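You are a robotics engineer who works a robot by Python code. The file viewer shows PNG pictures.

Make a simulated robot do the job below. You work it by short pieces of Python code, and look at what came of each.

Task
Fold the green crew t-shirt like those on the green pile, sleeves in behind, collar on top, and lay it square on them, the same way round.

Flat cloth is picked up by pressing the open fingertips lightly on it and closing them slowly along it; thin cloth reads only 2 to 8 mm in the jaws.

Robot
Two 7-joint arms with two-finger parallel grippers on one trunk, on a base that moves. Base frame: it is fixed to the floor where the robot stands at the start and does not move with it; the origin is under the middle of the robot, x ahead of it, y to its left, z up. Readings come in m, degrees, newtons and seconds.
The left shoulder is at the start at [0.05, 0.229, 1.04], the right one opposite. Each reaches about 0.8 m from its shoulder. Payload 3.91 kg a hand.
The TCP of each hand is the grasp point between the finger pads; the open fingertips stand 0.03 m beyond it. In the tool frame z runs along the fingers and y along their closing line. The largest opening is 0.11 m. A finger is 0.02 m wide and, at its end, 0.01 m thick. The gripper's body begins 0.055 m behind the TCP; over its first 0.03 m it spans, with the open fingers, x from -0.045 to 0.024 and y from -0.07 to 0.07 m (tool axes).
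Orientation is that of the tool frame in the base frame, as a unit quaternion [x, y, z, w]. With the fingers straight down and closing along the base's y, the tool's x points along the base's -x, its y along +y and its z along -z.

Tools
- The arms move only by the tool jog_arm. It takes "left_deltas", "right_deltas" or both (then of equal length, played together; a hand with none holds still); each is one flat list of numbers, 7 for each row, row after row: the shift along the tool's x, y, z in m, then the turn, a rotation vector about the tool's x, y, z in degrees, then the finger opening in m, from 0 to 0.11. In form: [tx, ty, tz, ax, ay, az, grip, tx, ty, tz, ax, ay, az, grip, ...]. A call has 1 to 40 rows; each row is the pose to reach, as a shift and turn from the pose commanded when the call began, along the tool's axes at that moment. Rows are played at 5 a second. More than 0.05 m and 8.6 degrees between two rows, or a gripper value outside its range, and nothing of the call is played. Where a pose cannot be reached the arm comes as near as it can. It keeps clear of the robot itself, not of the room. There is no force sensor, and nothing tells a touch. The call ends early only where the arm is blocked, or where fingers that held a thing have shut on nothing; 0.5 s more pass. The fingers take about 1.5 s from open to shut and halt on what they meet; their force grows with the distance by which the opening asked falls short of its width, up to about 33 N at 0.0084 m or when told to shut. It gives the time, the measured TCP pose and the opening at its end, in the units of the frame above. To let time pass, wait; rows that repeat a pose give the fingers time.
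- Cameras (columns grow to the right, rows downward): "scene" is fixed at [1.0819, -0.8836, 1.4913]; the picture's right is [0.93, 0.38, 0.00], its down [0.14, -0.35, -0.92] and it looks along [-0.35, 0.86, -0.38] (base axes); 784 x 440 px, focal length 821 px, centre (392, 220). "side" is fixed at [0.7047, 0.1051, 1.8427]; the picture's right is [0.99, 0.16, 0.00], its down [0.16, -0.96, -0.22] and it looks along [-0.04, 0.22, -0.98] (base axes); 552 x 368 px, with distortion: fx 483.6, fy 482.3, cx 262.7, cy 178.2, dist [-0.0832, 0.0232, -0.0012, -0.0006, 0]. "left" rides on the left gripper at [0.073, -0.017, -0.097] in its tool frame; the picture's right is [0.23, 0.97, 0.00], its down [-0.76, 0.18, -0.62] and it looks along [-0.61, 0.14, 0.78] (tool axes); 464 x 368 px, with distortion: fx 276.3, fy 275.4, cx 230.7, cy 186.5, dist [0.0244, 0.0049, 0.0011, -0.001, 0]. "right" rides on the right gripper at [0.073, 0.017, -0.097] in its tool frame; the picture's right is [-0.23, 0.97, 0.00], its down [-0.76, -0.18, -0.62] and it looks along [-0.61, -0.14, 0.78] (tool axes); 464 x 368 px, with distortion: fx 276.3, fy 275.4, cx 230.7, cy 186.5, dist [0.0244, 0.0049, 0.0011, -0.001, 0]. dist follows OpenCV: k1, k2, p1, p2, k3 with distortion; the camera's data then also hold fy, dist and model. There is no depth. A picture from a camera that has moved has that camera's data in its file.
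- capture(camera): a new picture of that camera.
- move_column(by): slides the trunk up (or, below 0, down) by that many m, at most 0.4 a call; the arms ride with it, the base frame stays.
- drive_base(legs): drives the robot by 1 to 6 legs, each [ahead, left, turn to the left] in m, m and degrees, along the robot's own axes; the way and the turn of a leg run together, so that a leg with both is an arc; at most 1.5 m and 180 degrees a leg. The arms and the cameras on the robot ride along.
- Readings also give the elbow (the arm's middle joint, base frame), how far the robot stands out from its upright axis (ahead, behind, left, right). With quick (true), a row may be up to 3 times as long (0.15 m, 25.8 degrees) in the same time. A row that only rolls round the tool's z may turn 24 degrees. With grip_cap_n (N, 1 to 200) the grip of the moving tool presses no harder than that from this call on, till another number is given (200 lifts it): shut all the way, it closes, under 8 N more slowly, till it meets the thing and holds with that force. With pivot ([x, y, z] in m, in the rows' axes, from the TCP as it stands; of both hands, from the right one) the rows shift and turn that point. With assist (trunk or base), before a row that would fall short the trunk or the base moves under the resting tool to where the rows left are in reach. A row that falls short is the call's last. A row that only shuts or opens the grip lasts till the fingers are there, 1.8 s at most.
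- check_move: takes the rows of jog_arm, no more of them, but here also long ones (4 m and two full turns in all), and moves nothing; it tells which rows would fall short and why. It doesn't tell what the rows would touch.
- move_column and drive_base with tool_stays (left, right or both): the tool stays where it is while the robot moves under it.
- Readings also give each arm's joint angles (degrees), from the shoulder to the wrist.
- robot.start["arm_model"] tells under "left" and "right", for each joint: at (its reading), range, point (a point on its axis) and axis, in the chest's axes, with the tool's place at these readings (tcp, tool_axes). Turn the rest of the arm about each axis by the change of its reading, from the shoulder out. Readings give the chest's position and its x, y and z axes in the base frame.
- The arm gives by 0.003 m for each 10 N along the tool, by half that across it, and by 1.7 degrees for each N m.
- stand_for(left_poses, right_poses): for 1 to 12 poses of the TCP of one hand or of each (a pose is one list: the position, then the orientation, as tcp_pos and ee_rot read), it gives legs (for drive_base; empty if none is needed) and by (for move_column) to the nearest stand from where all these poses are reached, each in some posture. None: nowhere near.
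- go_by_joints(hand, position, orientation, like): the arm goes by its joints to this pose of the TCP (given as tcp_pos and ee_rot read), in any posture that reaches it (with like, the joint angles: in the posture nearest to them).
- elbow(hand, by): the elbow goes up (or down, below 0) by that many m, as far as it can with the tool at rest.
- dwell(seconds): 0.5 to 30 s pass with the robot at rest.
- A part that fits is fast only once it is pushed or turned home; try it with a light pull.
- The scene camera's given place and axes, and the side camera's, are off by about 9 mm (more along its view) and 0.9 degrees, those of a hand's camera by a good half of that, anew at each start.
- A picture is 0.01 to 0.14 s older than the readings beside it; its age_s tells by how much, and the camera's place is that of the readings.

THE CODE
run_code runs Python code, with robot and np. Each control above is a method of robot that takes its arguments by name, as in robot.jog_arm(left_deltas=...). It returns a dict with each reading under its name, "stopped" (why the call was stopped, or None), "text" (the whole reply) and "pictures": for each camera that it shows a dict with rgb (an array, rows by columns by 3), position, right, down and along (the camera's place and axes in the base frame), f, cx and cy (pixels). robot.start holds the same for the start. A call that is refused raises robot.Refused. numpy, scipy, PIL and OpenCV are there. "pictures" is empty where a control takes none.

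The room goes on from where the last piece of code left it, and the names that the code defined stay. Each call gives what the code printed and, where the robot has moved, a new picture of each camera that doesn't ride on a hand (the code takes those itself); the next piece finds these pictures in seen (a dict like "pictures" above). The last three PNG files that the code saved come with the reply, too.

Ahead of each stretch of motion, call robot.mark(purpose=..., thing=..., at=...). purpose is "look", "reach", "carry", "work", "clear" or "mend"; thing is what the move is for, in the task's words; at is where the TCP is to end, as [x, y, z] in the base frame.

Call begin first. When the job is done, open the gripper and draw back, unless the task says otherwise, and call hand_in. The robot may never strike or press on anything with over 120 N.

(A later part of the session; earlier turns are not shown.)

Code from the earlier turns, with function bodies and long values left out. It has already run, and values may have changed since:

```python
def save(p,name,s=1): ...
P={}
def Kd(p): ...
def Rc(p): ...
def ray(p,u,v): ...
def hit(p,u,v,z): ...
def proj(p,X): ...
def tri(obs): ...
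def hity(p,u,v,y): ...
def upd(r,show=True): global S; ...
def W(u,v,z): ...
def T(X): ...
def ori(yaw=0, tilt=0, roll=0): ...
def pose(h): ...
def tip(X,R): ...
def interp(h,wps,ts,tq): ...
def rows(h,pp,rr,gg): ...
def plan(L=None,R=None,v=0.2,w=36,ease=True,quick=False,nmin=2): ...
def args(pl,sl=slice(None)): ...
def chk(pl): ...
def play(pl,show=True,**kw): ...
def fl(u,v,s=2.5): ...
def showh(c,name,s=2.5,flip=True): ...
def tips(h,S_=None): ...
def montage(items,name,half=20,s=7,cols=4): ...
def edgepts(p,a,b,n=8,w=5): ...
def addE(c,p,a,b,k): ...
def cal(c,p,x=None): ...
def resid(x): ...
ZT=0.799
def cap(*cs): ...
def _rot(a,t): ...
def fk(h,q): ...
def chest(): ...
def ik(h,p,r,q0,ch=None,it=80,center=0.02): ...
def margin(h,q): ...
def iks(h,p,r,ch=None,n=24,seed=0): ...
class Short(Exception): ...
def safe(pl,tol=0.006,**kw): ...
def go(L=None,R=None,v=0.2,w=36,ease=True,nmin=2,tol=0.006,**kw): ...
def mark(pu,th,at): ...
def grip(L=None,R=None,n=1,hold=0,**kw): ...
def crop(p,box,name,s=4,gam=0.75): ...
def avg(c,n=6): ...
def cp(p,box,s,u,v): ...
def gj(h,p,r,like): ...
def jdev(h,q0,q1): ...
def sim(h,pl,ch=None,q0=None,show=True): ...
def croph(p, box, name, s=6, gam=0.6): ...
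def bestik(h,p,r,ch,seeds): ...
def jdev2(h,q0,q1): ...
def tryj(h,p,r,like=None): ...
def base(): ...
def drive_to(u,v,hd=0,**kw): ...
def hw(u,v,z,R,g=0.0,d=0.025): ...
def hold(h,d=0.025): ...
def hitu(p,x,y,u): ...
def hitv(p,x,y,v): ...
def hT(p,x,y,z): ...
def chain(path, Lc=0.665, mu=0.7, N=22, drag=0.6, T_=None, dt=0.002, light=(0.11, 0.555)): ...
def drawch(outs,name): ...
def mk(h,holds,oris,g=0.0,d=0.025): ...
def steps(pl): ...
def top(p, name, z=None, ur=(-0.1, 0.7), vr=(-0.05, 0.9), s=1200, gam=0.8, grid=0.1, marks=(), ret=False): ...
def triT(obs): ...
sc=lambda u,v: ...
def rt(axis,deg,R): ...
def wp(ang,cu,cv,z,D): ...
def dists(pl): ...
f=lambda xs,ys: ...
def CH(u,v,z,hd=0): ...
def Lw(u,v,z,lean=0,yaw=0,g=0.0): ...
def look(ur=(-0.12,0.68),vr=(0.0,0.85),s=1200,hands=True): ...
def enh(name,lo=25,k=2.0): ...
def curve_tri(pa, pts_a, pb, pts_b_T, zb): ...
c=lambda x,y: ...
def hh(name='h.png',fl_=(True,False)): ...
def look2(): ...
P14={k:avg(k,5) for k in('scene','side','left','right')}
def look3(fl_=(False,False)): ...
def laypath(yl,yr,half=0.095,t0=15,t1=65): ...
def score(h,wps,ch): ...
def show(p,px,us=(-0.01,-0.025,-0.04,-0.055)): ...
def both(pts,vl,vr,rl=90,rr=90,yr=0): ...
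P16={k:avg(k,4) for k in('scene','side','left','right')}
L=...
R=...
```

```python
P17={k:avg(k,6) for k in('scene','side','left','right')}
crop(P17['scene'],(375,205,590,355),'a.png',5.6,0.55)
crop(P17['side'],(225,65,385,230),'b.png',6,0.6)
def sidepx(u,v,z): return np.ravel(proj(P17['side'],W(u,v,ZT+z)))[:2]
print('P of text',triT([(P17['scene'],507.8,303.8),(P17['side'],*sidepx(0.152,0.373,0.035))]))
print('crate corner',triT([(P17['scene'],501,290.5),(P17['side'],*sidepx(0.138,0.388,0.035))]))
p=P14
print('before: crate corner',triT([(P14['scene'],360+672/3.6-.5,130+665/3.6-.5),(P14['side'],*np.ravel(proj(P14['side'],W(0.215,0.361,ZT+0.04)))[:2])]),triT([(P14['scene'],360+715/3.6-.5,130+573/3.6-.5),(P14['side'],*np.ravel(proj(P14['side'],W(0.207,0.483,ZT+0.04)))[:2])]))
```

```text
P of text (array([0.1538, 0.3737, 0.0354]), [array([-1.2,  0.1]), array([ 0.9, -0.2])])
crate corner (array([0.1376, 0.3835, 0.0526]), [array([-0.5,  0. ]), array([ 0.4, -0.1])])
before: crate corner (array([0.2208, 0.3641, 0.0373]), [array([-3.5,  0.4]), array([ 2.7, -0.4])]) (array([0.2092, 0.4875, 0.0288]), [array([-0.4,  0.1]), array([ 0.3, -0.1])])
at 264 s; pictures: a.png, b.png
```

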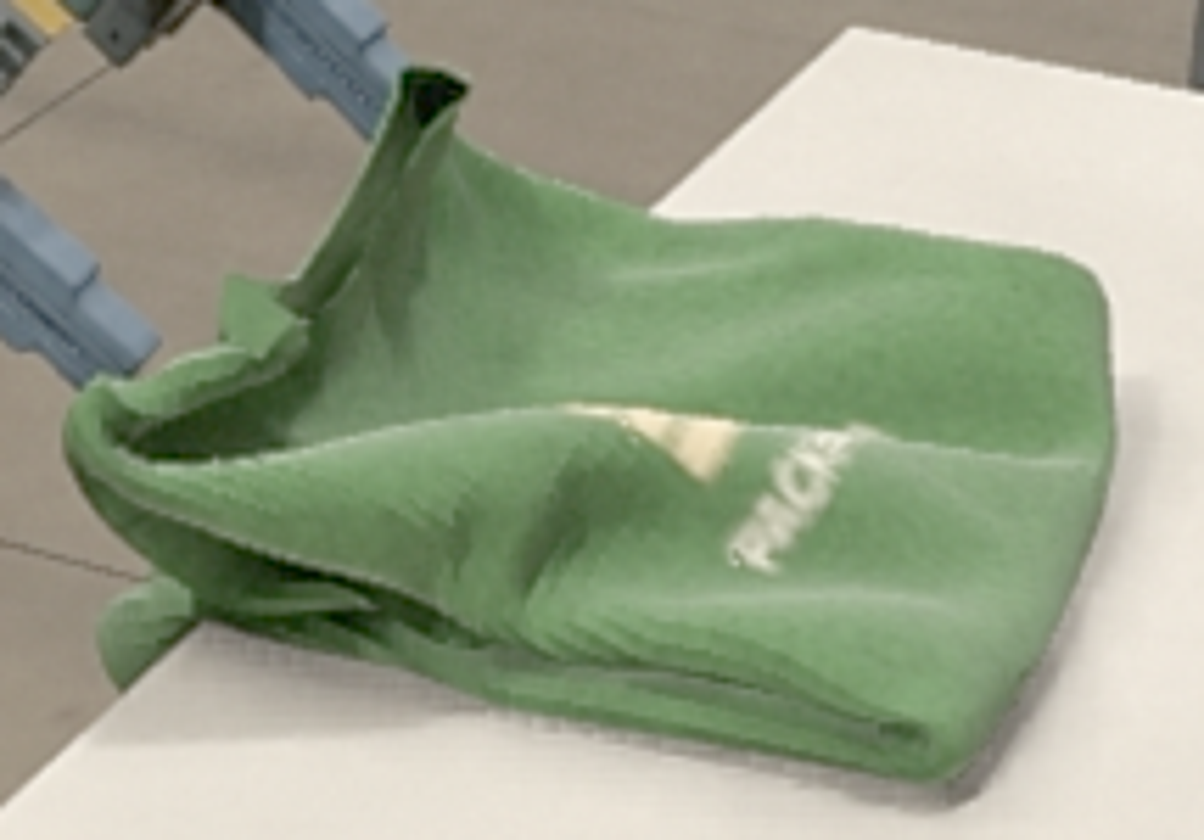

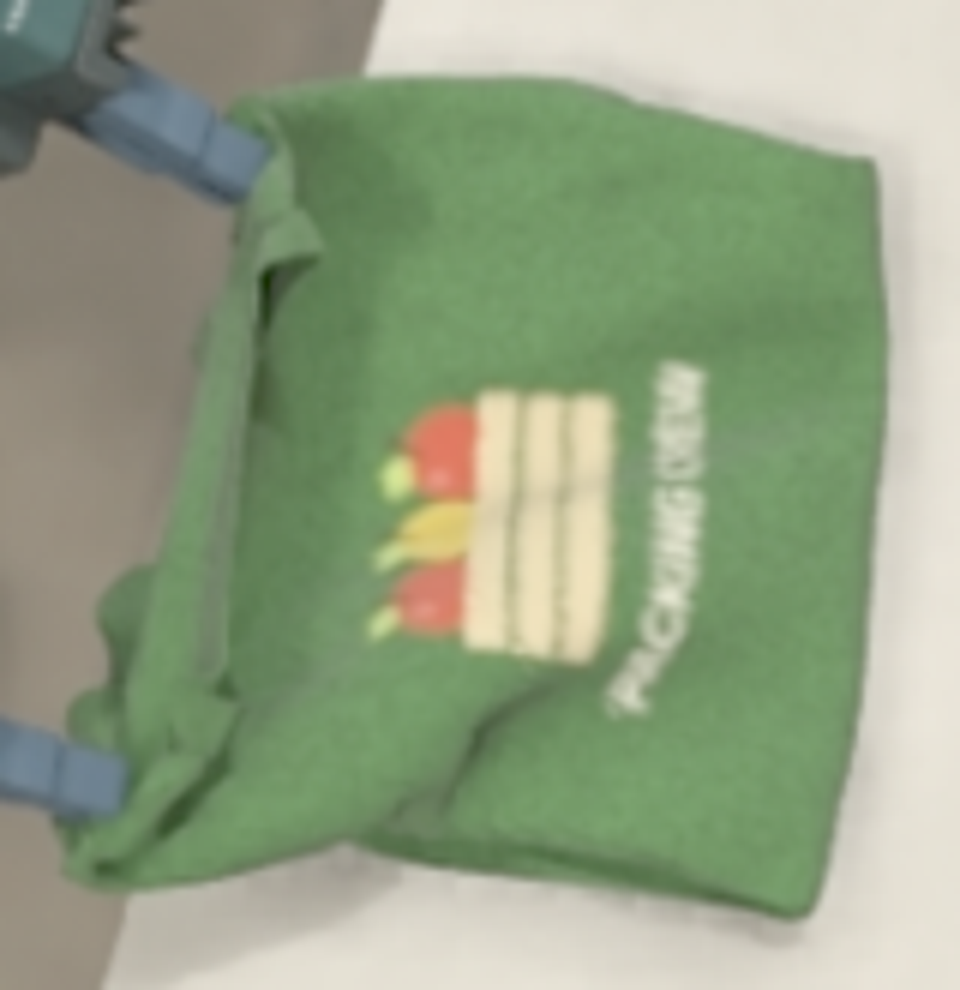

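```python
mark('mend','green t-shirt: lay the collar half back out flat',W(0.55,0.55,ZT+0.04))
L,R=both([(0.03,0.15,50),(0.09,0.198,46),(0.155,0.228,43)],[0.518,0.528,0.535],[0.287,0.296,0.302],yr=[4,2,0])
go(L,R,v=0.16,tol=0.012)
drive_to(-0.193,0.428,0)
print(hold('left',0.03)-[0,0,ZT],hold('right',0.03)-[0,0,ZT])
cap('left','right','side','scene'); hh(fl_=(False,False))
crop(P['scene'],(360,130,784,400),'sc.png',3,0.65)
top(P['side'],'t.png',ZT+0.015,(-0.16,0.62),(0.1,0.75),s=1250,gam=0.7)
```

```text
t 266.5 stopped None base [0.1739, 0.4583, -6.2] chest [0.173, 0.4571, 1.0433] out [0.65, 0.3, 0.43, 0.41]
  left [0.8042, 0.5194, 1.0489] [0.689, 0.624, 0.247, 0.273] open 0.0032 q [119.5, 27.7, -106.9, 85.2, 78.8, -66.2, -28.2] el [0.5068, 0.7821, 1.178]
  right [0.7812, 0.287, 1.0488] [0.689, 0.624, 0.248, 0.274] open 0.0022 q [107.7, 26.6, -89.5, 83.9, -111.9, 76.9, -30.3] el [0.4589, 0.0769, 1.1302]
  err left [-0.0002  0.0005 -0.    ] 0.2 T [0.1343 0.5355 1.0489]
  err right [ 0.0001 -0.0001 -0.0001] 0.4 T [0.1346 0.3019 1.0488]
   ["left joints allow a turn about the tool's z of: [140.0, -200.0]", "right joints allow a turn about the tool's z of: [230.0, -140.0]"]
t 269.2 stopped None base [0.4672, 0.4438, -5.8] chest [0.4687, 0.4452, 1.0433] out [0.65, 0.3, 0.43, 0.41]
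  left [1.1002, 0.5061, 1.0486] [0.689, 0.624, 0.247, 0.273] open 0.0032 q [119.5, 27.7, -106.9, 85.2, 78.8, -66.2, -28.1] el [0.8031, 0.769, 1.178]
  right [1.076, 0.274, 1.0484] [0.69, 0.625, 0.244, 0.271] open 0.0022 q [107.8, 26.6, -89.5, 83.8, -111.5, 77.2, -30.7] el [0.7541, 0.064, 1.131]
base now (array([-0.1921,  0.4282,  1.0433]), np.float64(-0.11856006803557148))
[0.4507 0.5518 0.2277] [0.4496 0.3184 0.2274]
at 270 s; pictures: scene, side, h.png, sc.png, t.png
```

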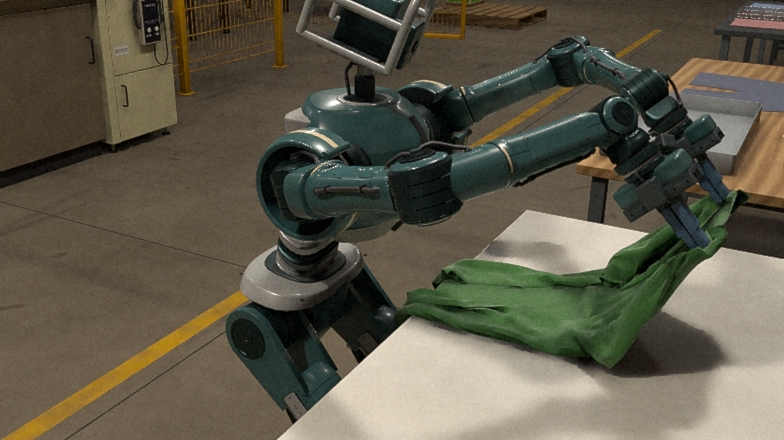

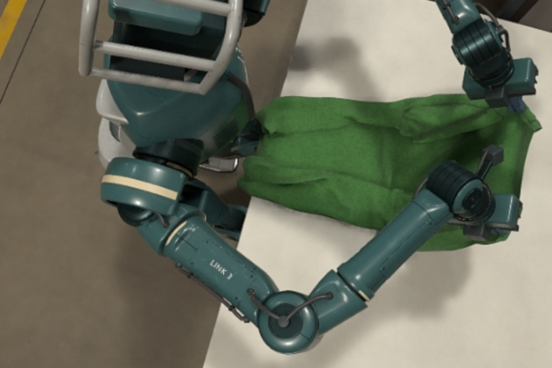

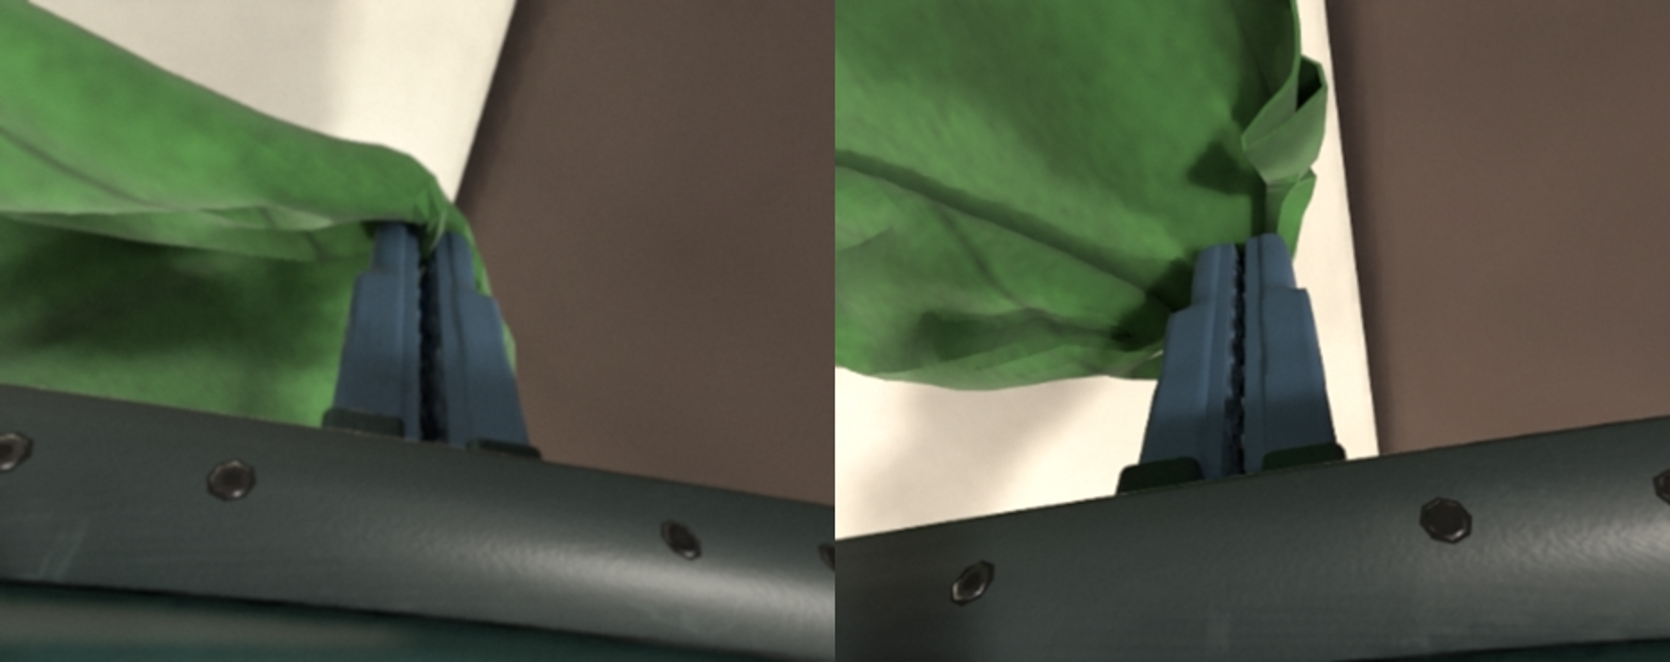

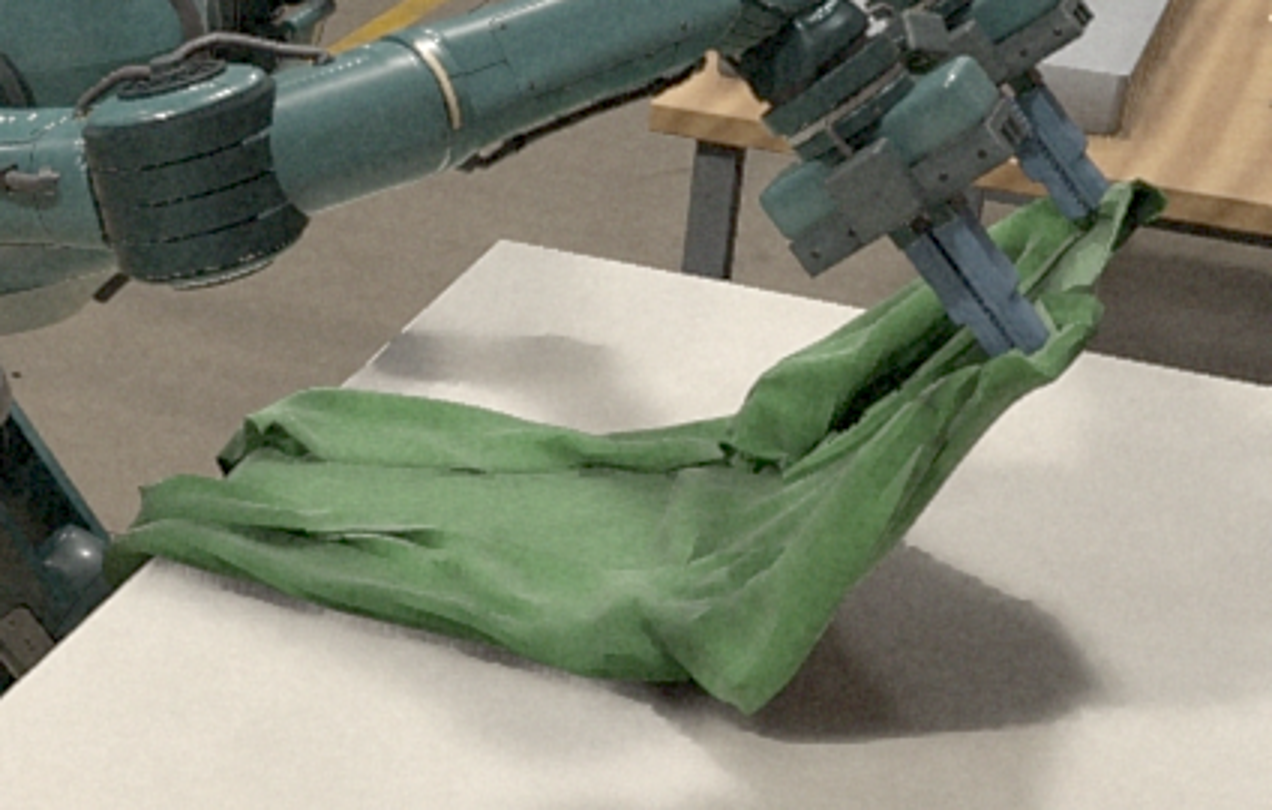

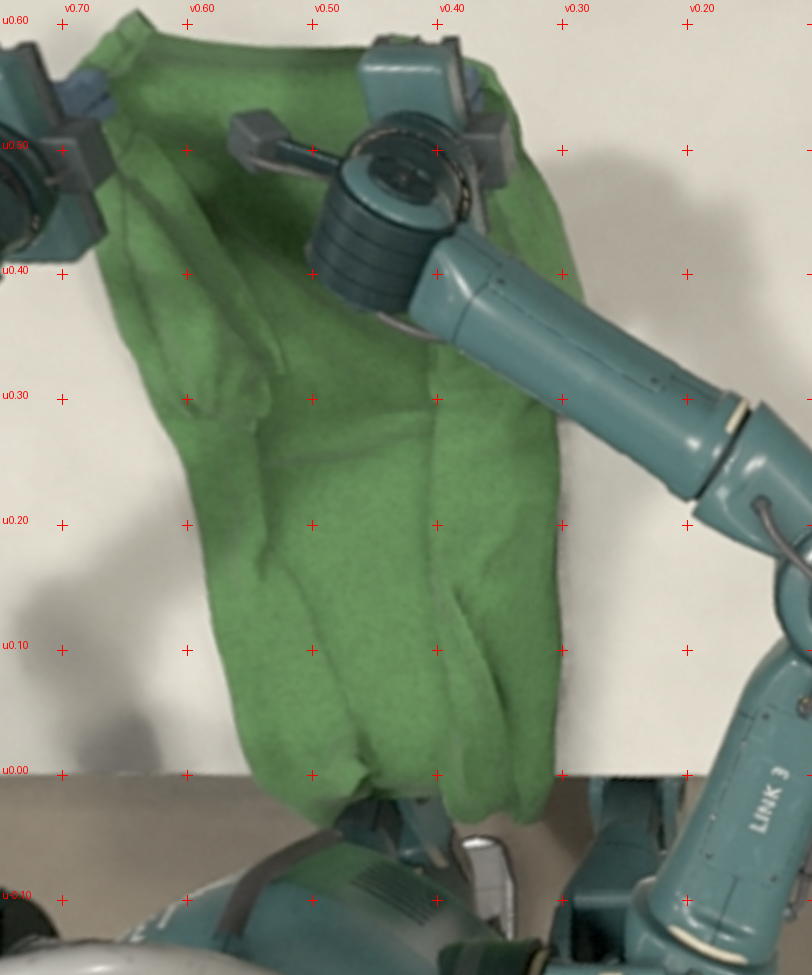

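```python
L=[hw(0.512,0.552,ZT+0.172,ori(-3,44,75),0,0.03),hw(0.549,0.552,ZT+0.112,ori(-8,45,55),0,0.03),hw(0.575,0.552,ZT+0.062,ori(-12,46,38),0,0.03),hw(0.592,0.552,ZT+0.024,ori(-15,47,27),0,0.03)]
R=[hw(0.514,0.317,ZT+0.172,ori(3,45,105),0,0.03),hw(0.553,0.316,ZT+0.112,ori(8,47,125),0,0.03),hw(0.579,0.316,ZT+0.062,ori(12,49,142),0,0.03),hw(0.596,0.316,ZT+0.024,ori(15,50,153),0,0.03)]
go(L,R,v=0.14,w=40,tol=0.012)
cap('left','right','side','scene'); hh(fl_=(True,False))
crop(P['scene'],(360,200,784,440),'sc.png',3,0.65)
top(P['side'],'t.png',ZT+0.012,(-0.1,0.68),(0.1,0.75),s=1250,gam=0.7)
```

```text
t 272.8 stopped None base [0.4678, 0.4433, -5.7] chest [0.4689, 0.4452, 1.0434] out [0.8, 0.3, 0.35, 0.34]
  left [1.2392, 0.4976, 0.8433] [0.372, 0.838, 0.024, 0.399] open 0.0032 q [86.0, 14.2, -98.5, 41.9, 77.9, -35.5, -4.9] el [0.8511, 0.693, 1.0191]
  right [1.2187, 0.2508, 0.8427] [0.861, 0.284, 0.416, 0.067] open 0.0022 q [79.5, 12.5, -82.1, 40.8, -117.2, 38.0, -6.0] el [0.791, 0.1341, 0.99]
  err left [-0.0015 -0.0003 -0.0002] 0.3 T [0.5693 0.5572 0.8433]
  err right [-0.0003 -0.0004  0.0004] 0.4 T [0.5736 0.3096 0.8427]
   ["left joints allow a turn about the tool's z of: [160.0, -180.0]", "right joints allow a turn about the tool's z of: [190.0, -170.0]"]
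at 273 s; pictures: scene, side, h.png, sc.png, t.png
```

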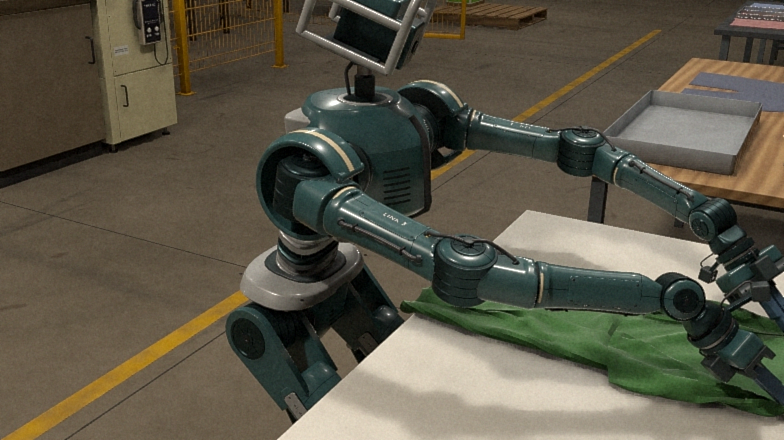

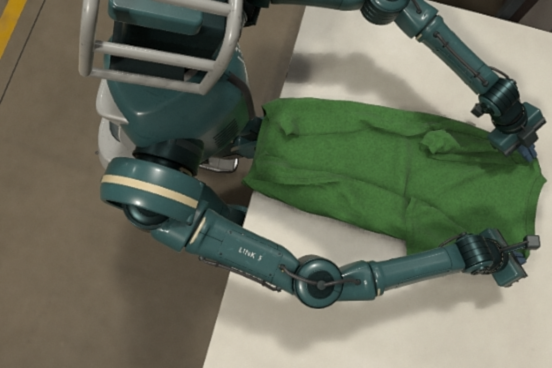

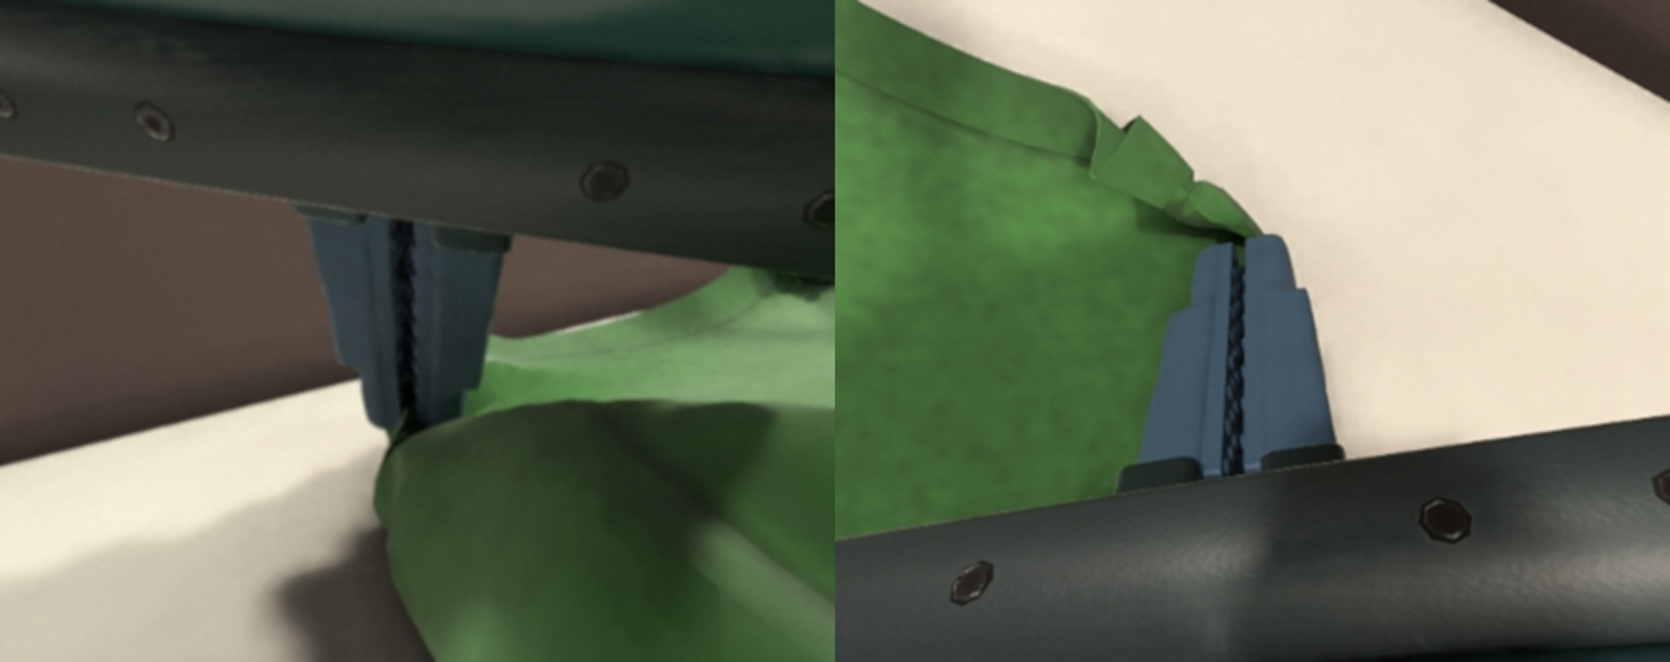

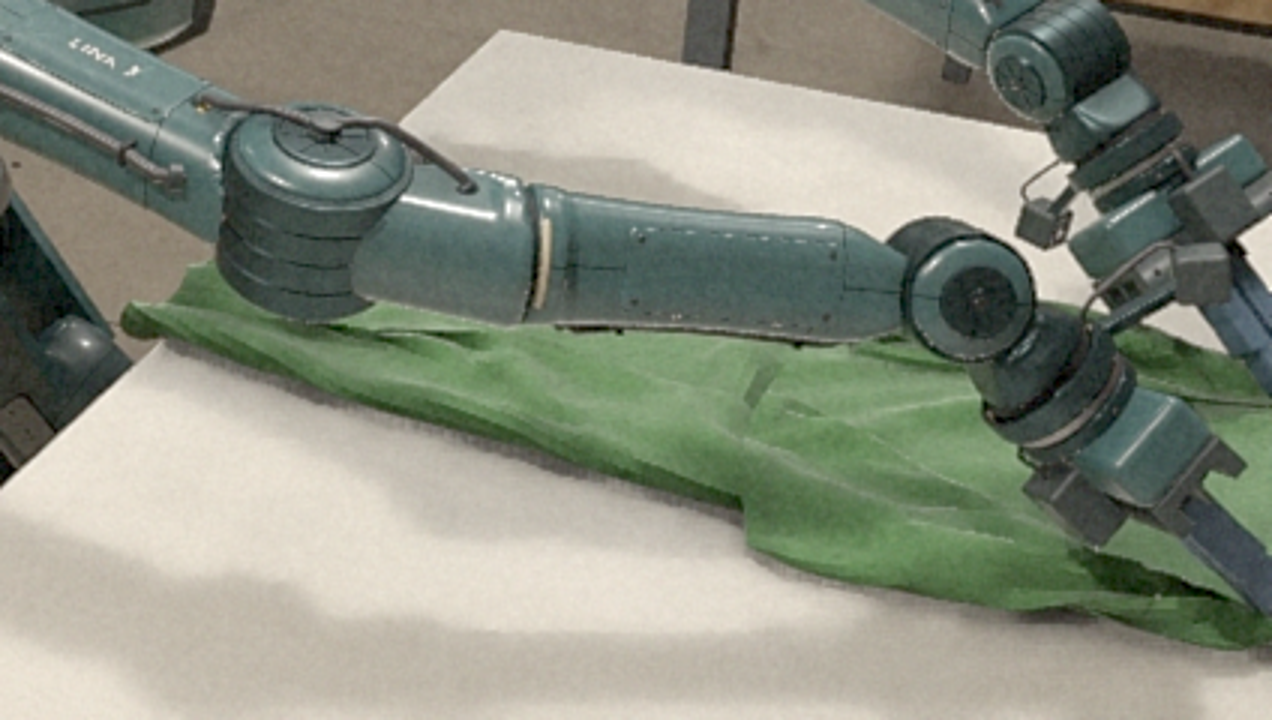

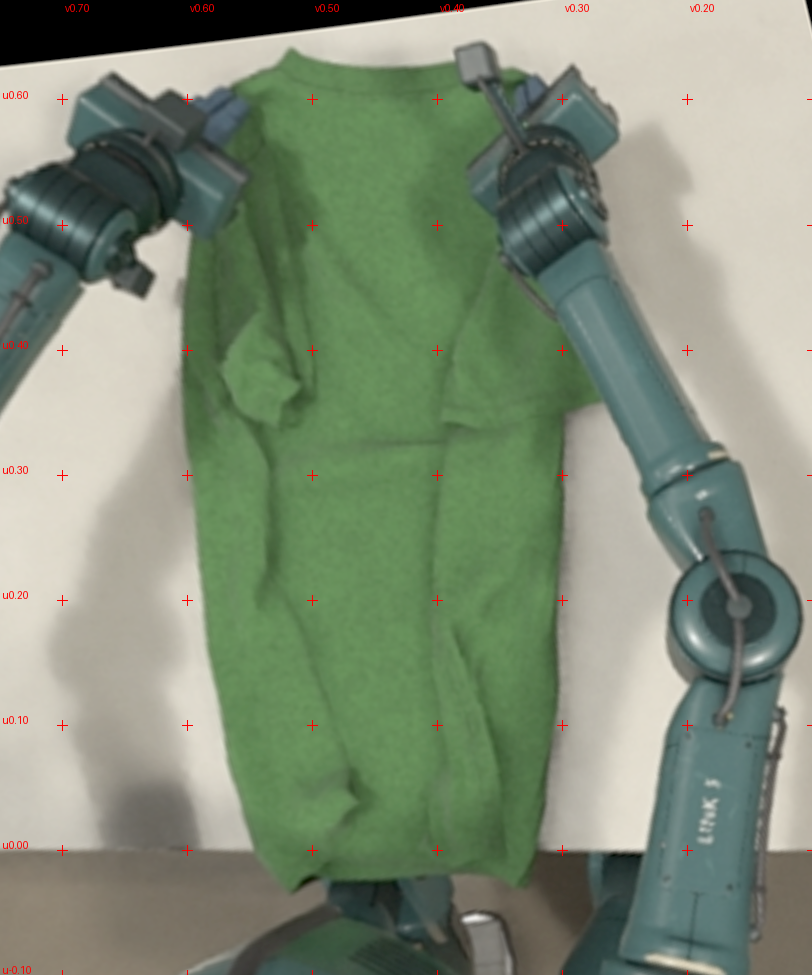

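```python
mark('mend','green t-shirt sleeves',W(0.42,0.62,ZT+0.14))
grip(L=0.024,R=0.024)
go(L=[hw(0.575,0.556,ZT+0.06,ori(-15,46,25),0.026,0.03),hw(0.50,0.59,ZT+0.11,ori(-8,33,12),0.03,0.03),hw(0.40,0.61,ZT+0.11,ori(0,20,0),0.035,0.03)],
   R=[hw(0.58,0.312,ZT+0.06,ori(15,48,155),0.026,0.03),hw(0.51,0.26,ZT+0.11,ori(8,34,168),0.035,0.03),hw(0.43,0.20,ZT+0.11,ori(0,20,180),0.04,0.03)],v=0.16,tol=0.012)
cap('left','right','side','scene'); hh(fl_=(True,False))
crop(P['scene'],(500,250,784,440),'sc.png',4.2,0.6)
top(P['side'],'t.png',ZT+0.012,(0.15,0.68),(0.15,0.72),s=1800,gam=0.75,grid=0.05)
```

```text
grip 0.0241 0.0241 None 273.6
t 276.3 stopped None base [0.4678, 0.4433, -5.7] chest [0.469, 0.4452, 1.0432] out [0.67, 0.3, 0.46, 0.47]
  left [1.0657, 0.568, 0.9366] [0.05, 0.983, -0.009, 0.176] open 0.0331 q [106.4, 36.1, -101.3, 86.2, 87.6, -76.2, 50.7] el [0.8101, 0.8079, 1.1128]
  right [1.055, 0.1571, 0.9379] [0.984, -0.05, 0.172, 0.009] open 0.04 q [90.8, 36.7, -77.4, 76.6, -104.9, 87.4, 38.5] el [0.737, 0.017, 1.0509]
  err left [-0.0001 -0.     -0.0006] 0.3 T [0.3896 0.61   0.9366]
  err right [0.0003 0.     0.0007] 0.2 T [0.42   0.2    0.9379]
   ["left joints allow a turn about the tool's z of: [220.0, -120.0]", "right joints allow a turn about the tool's z of: [130.0, -210.0]"]
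at 276 s; pictures: scene, side, h.png, sc.png, t.png
```

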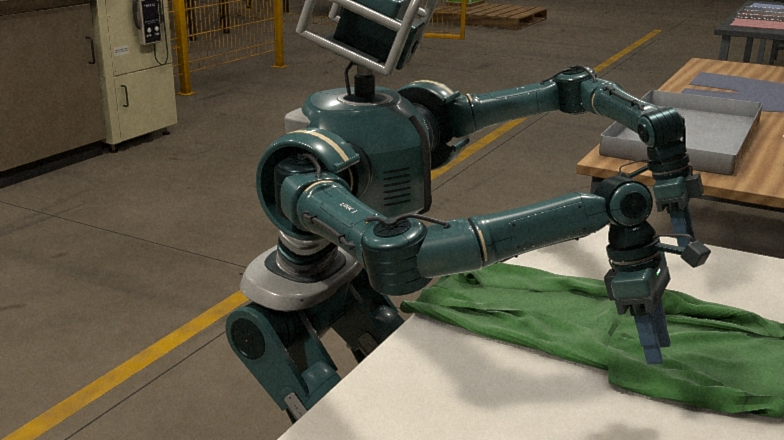

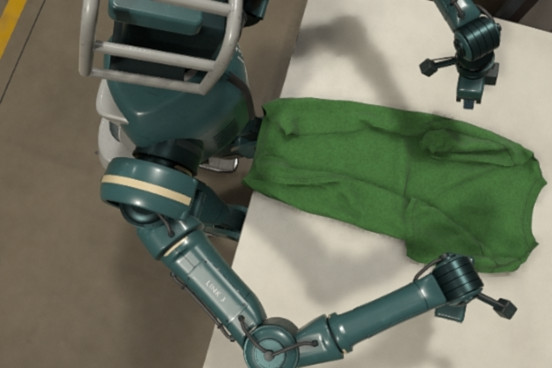

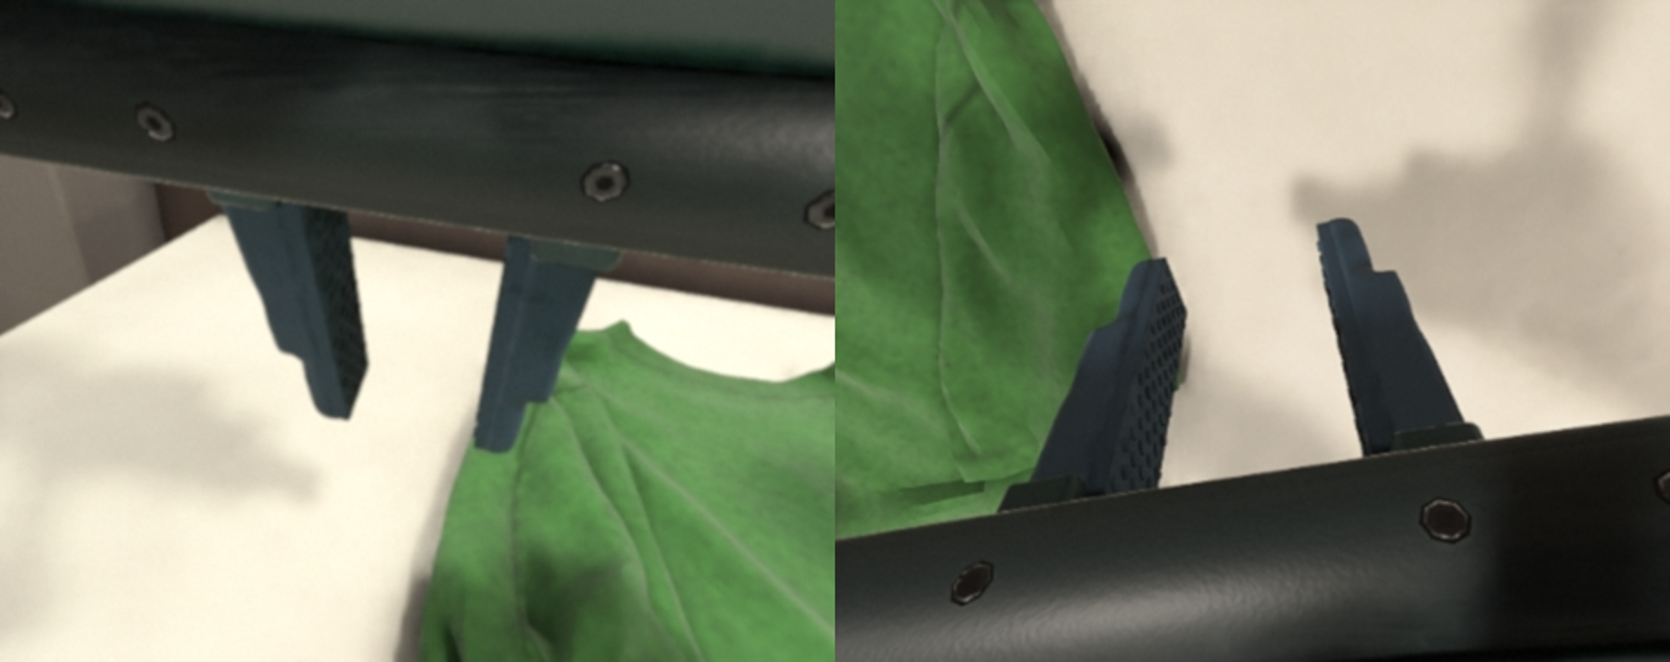

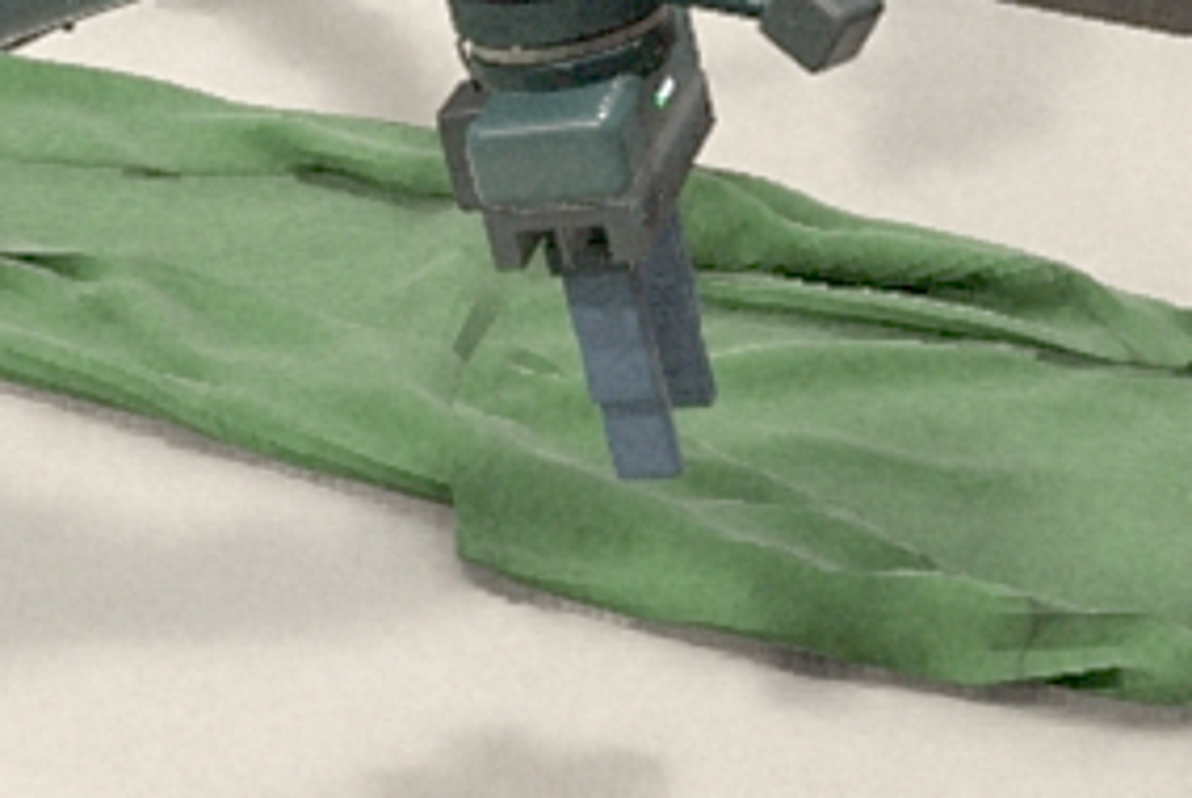

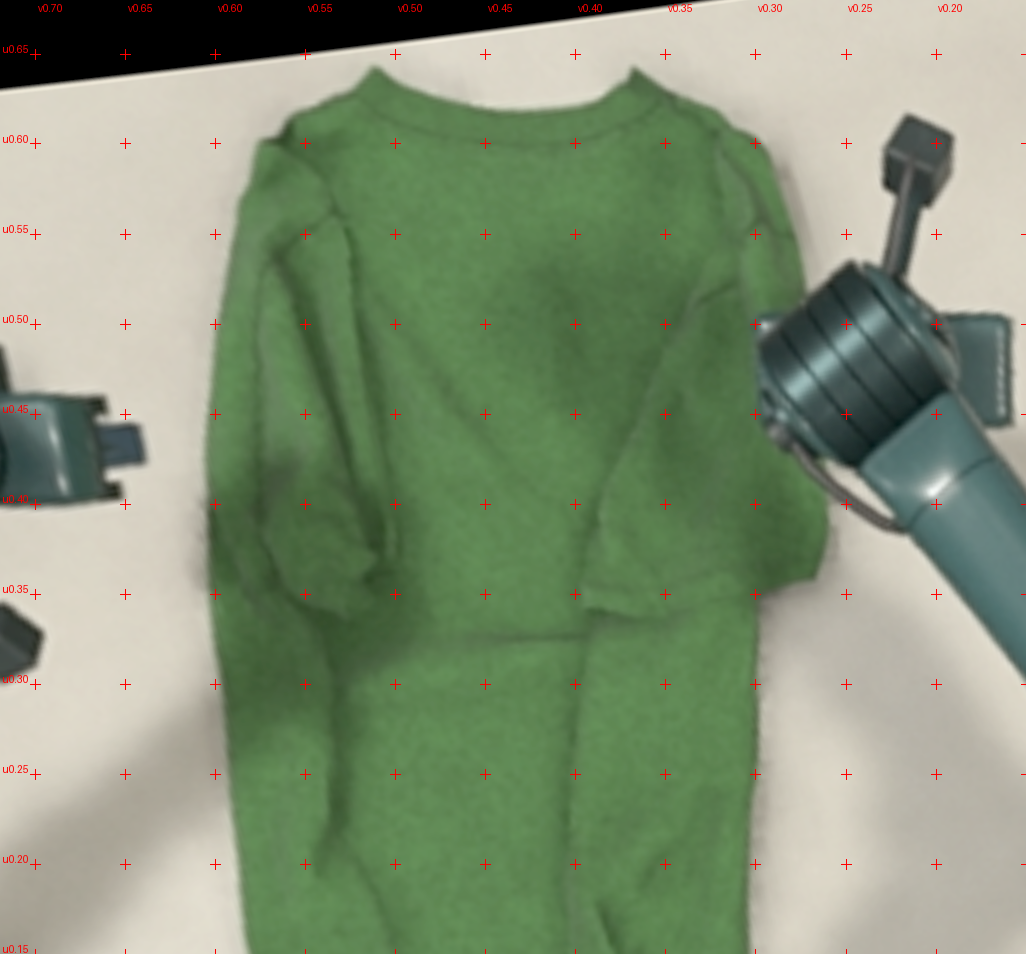

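```python
mark('mend','green t-shirt cuffs',W(0.35,0.52,ZT+0.11))
go(L=[hw(0.335,0.525,ZT+0.085,ori(0,10,0),0.035,0.03)],R=[hw(0.385,0.262,ZT+0.06,ori(0,15,180),0.032,0.03)],v=0.14,tol=0.012)
P18={k:avg(k,5) for k in('scene','side','left','right')}
crop({'rgb':P18['left']['rgb'][::-1,::-1]},(60,110,464,368),'a.png',3,0.7)
top(P18['right'],'b.png',ZT+0.008,(0.32,0.52),(0.2,0.42),s=4000,gam=0.8,grid=0.02)
crop(P18['scene'],(590,255,784,400),'c.png',6,0.6)
```

```text
t 277.6 stopped None base [0.4678, 0.4433, -5.7] chest [0.4692, 0.4452, 1.0434] out [0.64, 0.3, 0.42, 0.45]
  left [0.9977, 0.4889, 0.9138] [0.049, 0.995, -0.004, 0.089] open 0.0331 q [105.8, 26.6, -101.4, 89.7, 95.0, -81.2, 62.3] el [0.8289, 0.7599, 1.117]
  right [1.0182, 0.223, 0.8885] [0.99, -0.051, 0.129, 0.006] open 0.0335 q [87.7, 33.9, -81.3, 85.5, -104.1, 87.7, 50.9] el [0.7459, 0.0288, 1.0351]
  err left [ 0.     -0.0006  0.0003] 0.2 T [0.3299 0.5245 0.9138]
  err right [-0.0004 -0.      0.0005] 0.2 T [0.3768 0.2619 0.8885]
   ["left joints allow a turn about the tool's z of: [230.0, -110.0]", "right joints allow a turn about the tool's z of: [120.0, -220.0]"]
at 278 s; pictures: scene, side, a.png, b.png, c.png
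```

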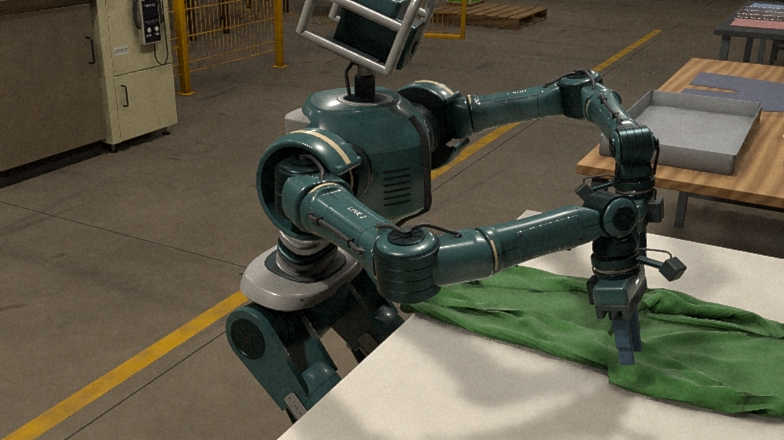

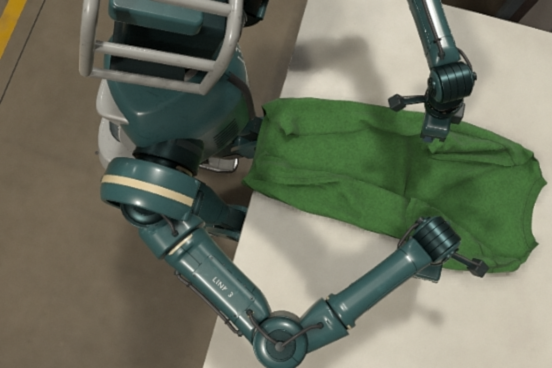

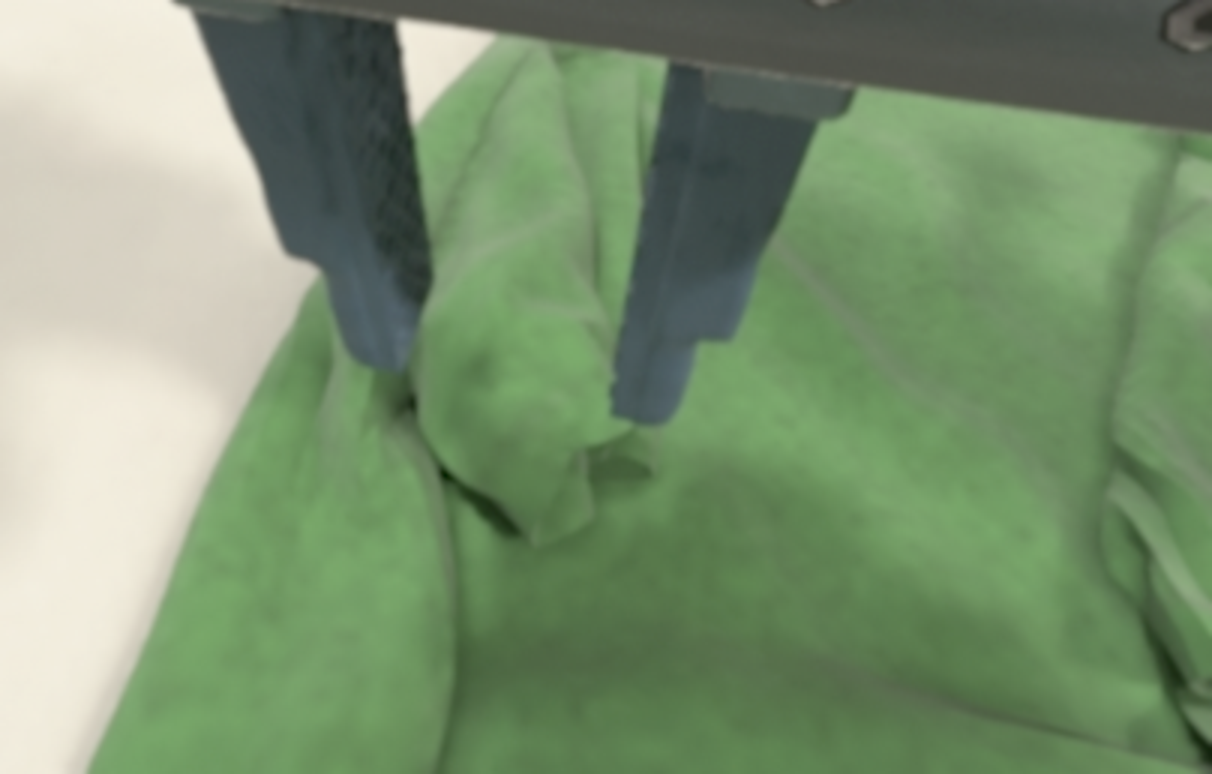

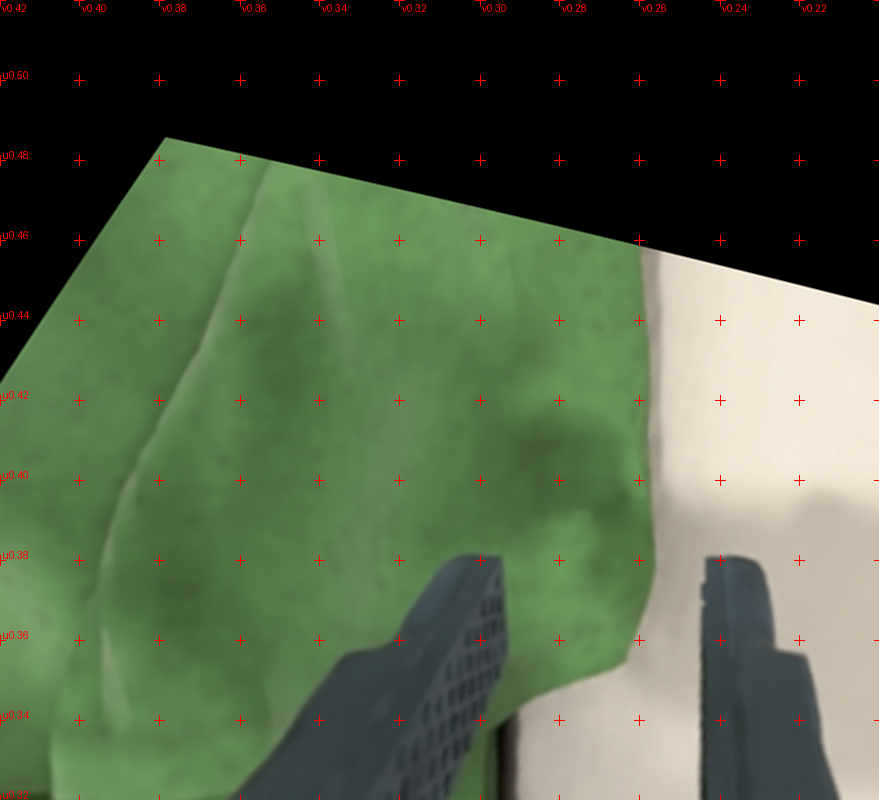

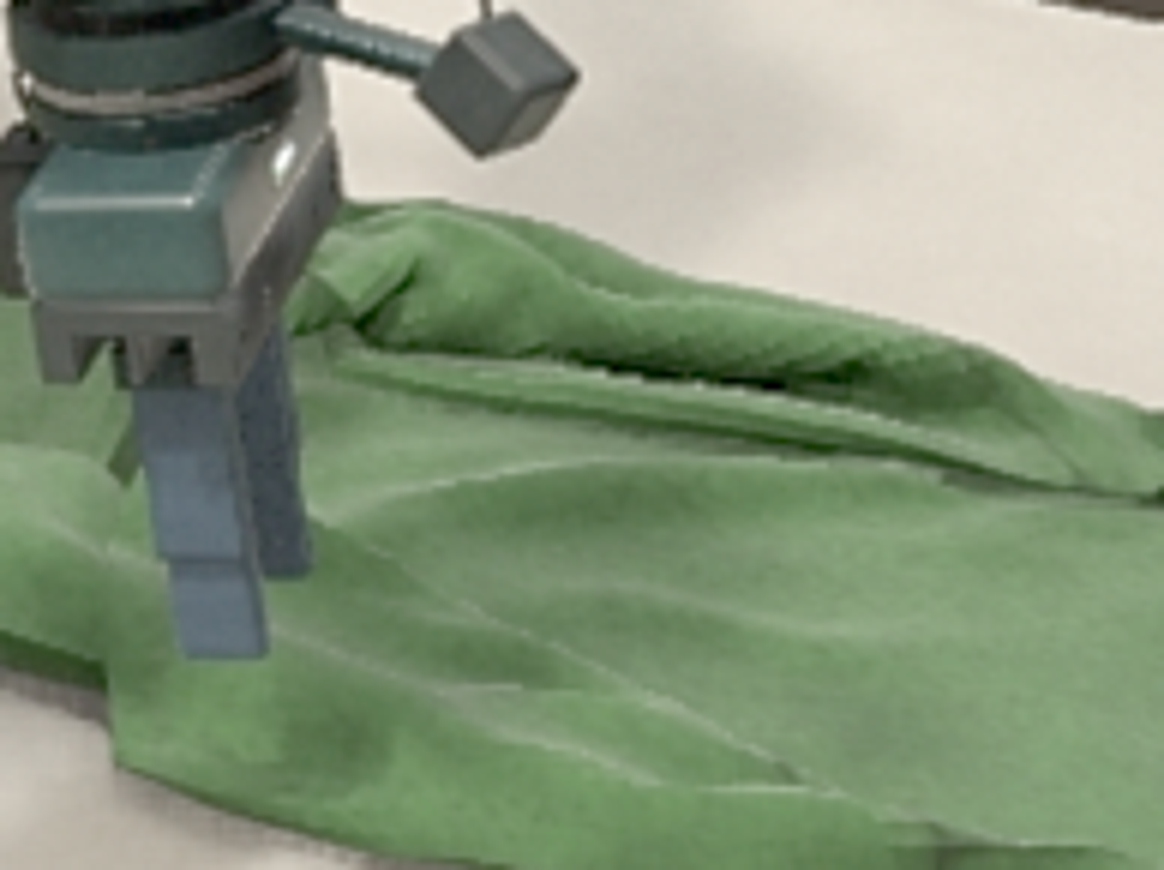

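```python
f=lambda x,y:(463-(60+x/3-.5),367-(110+y/3-.5))
for nm,px,z in(('band end',(652,472),0.01),('band end top',(645,430),0.016),('band edge far',(660,100),0.012),('roll tip',(632,425),0.03),('roll corner',(535,545),0.02),('roll outer',(415,380),0.03),('roll inner',(595,280),0.028)):
    print(nm,hT(P18['left'],*f(*px),ZT+z).round(3))
top(P18['left'],'a.png',ZT+0.014,(0.3,0.56),(0.42,0.64),s=3800,gam=0.8,grid=0.02)
top(P18['side'],'b.png',ZT+0.014,(0.3,0.66),(0.22,0.64),s=2200,gam=0.8,grid=0.05)
```

```text
band end [0.366 0.494 0.809]
band end top [0.373 0.498 0.815]
band edge far [0.534 0.509 0.811]
roll tip [0.364 0.501 0.829]
roll corner [0.335 0.518 0.819]
roll outer [0.364 0.555 0.829]
roll inner [0.411 0.517 0.827]
at 278 s; pictures: a.png, b.png
```

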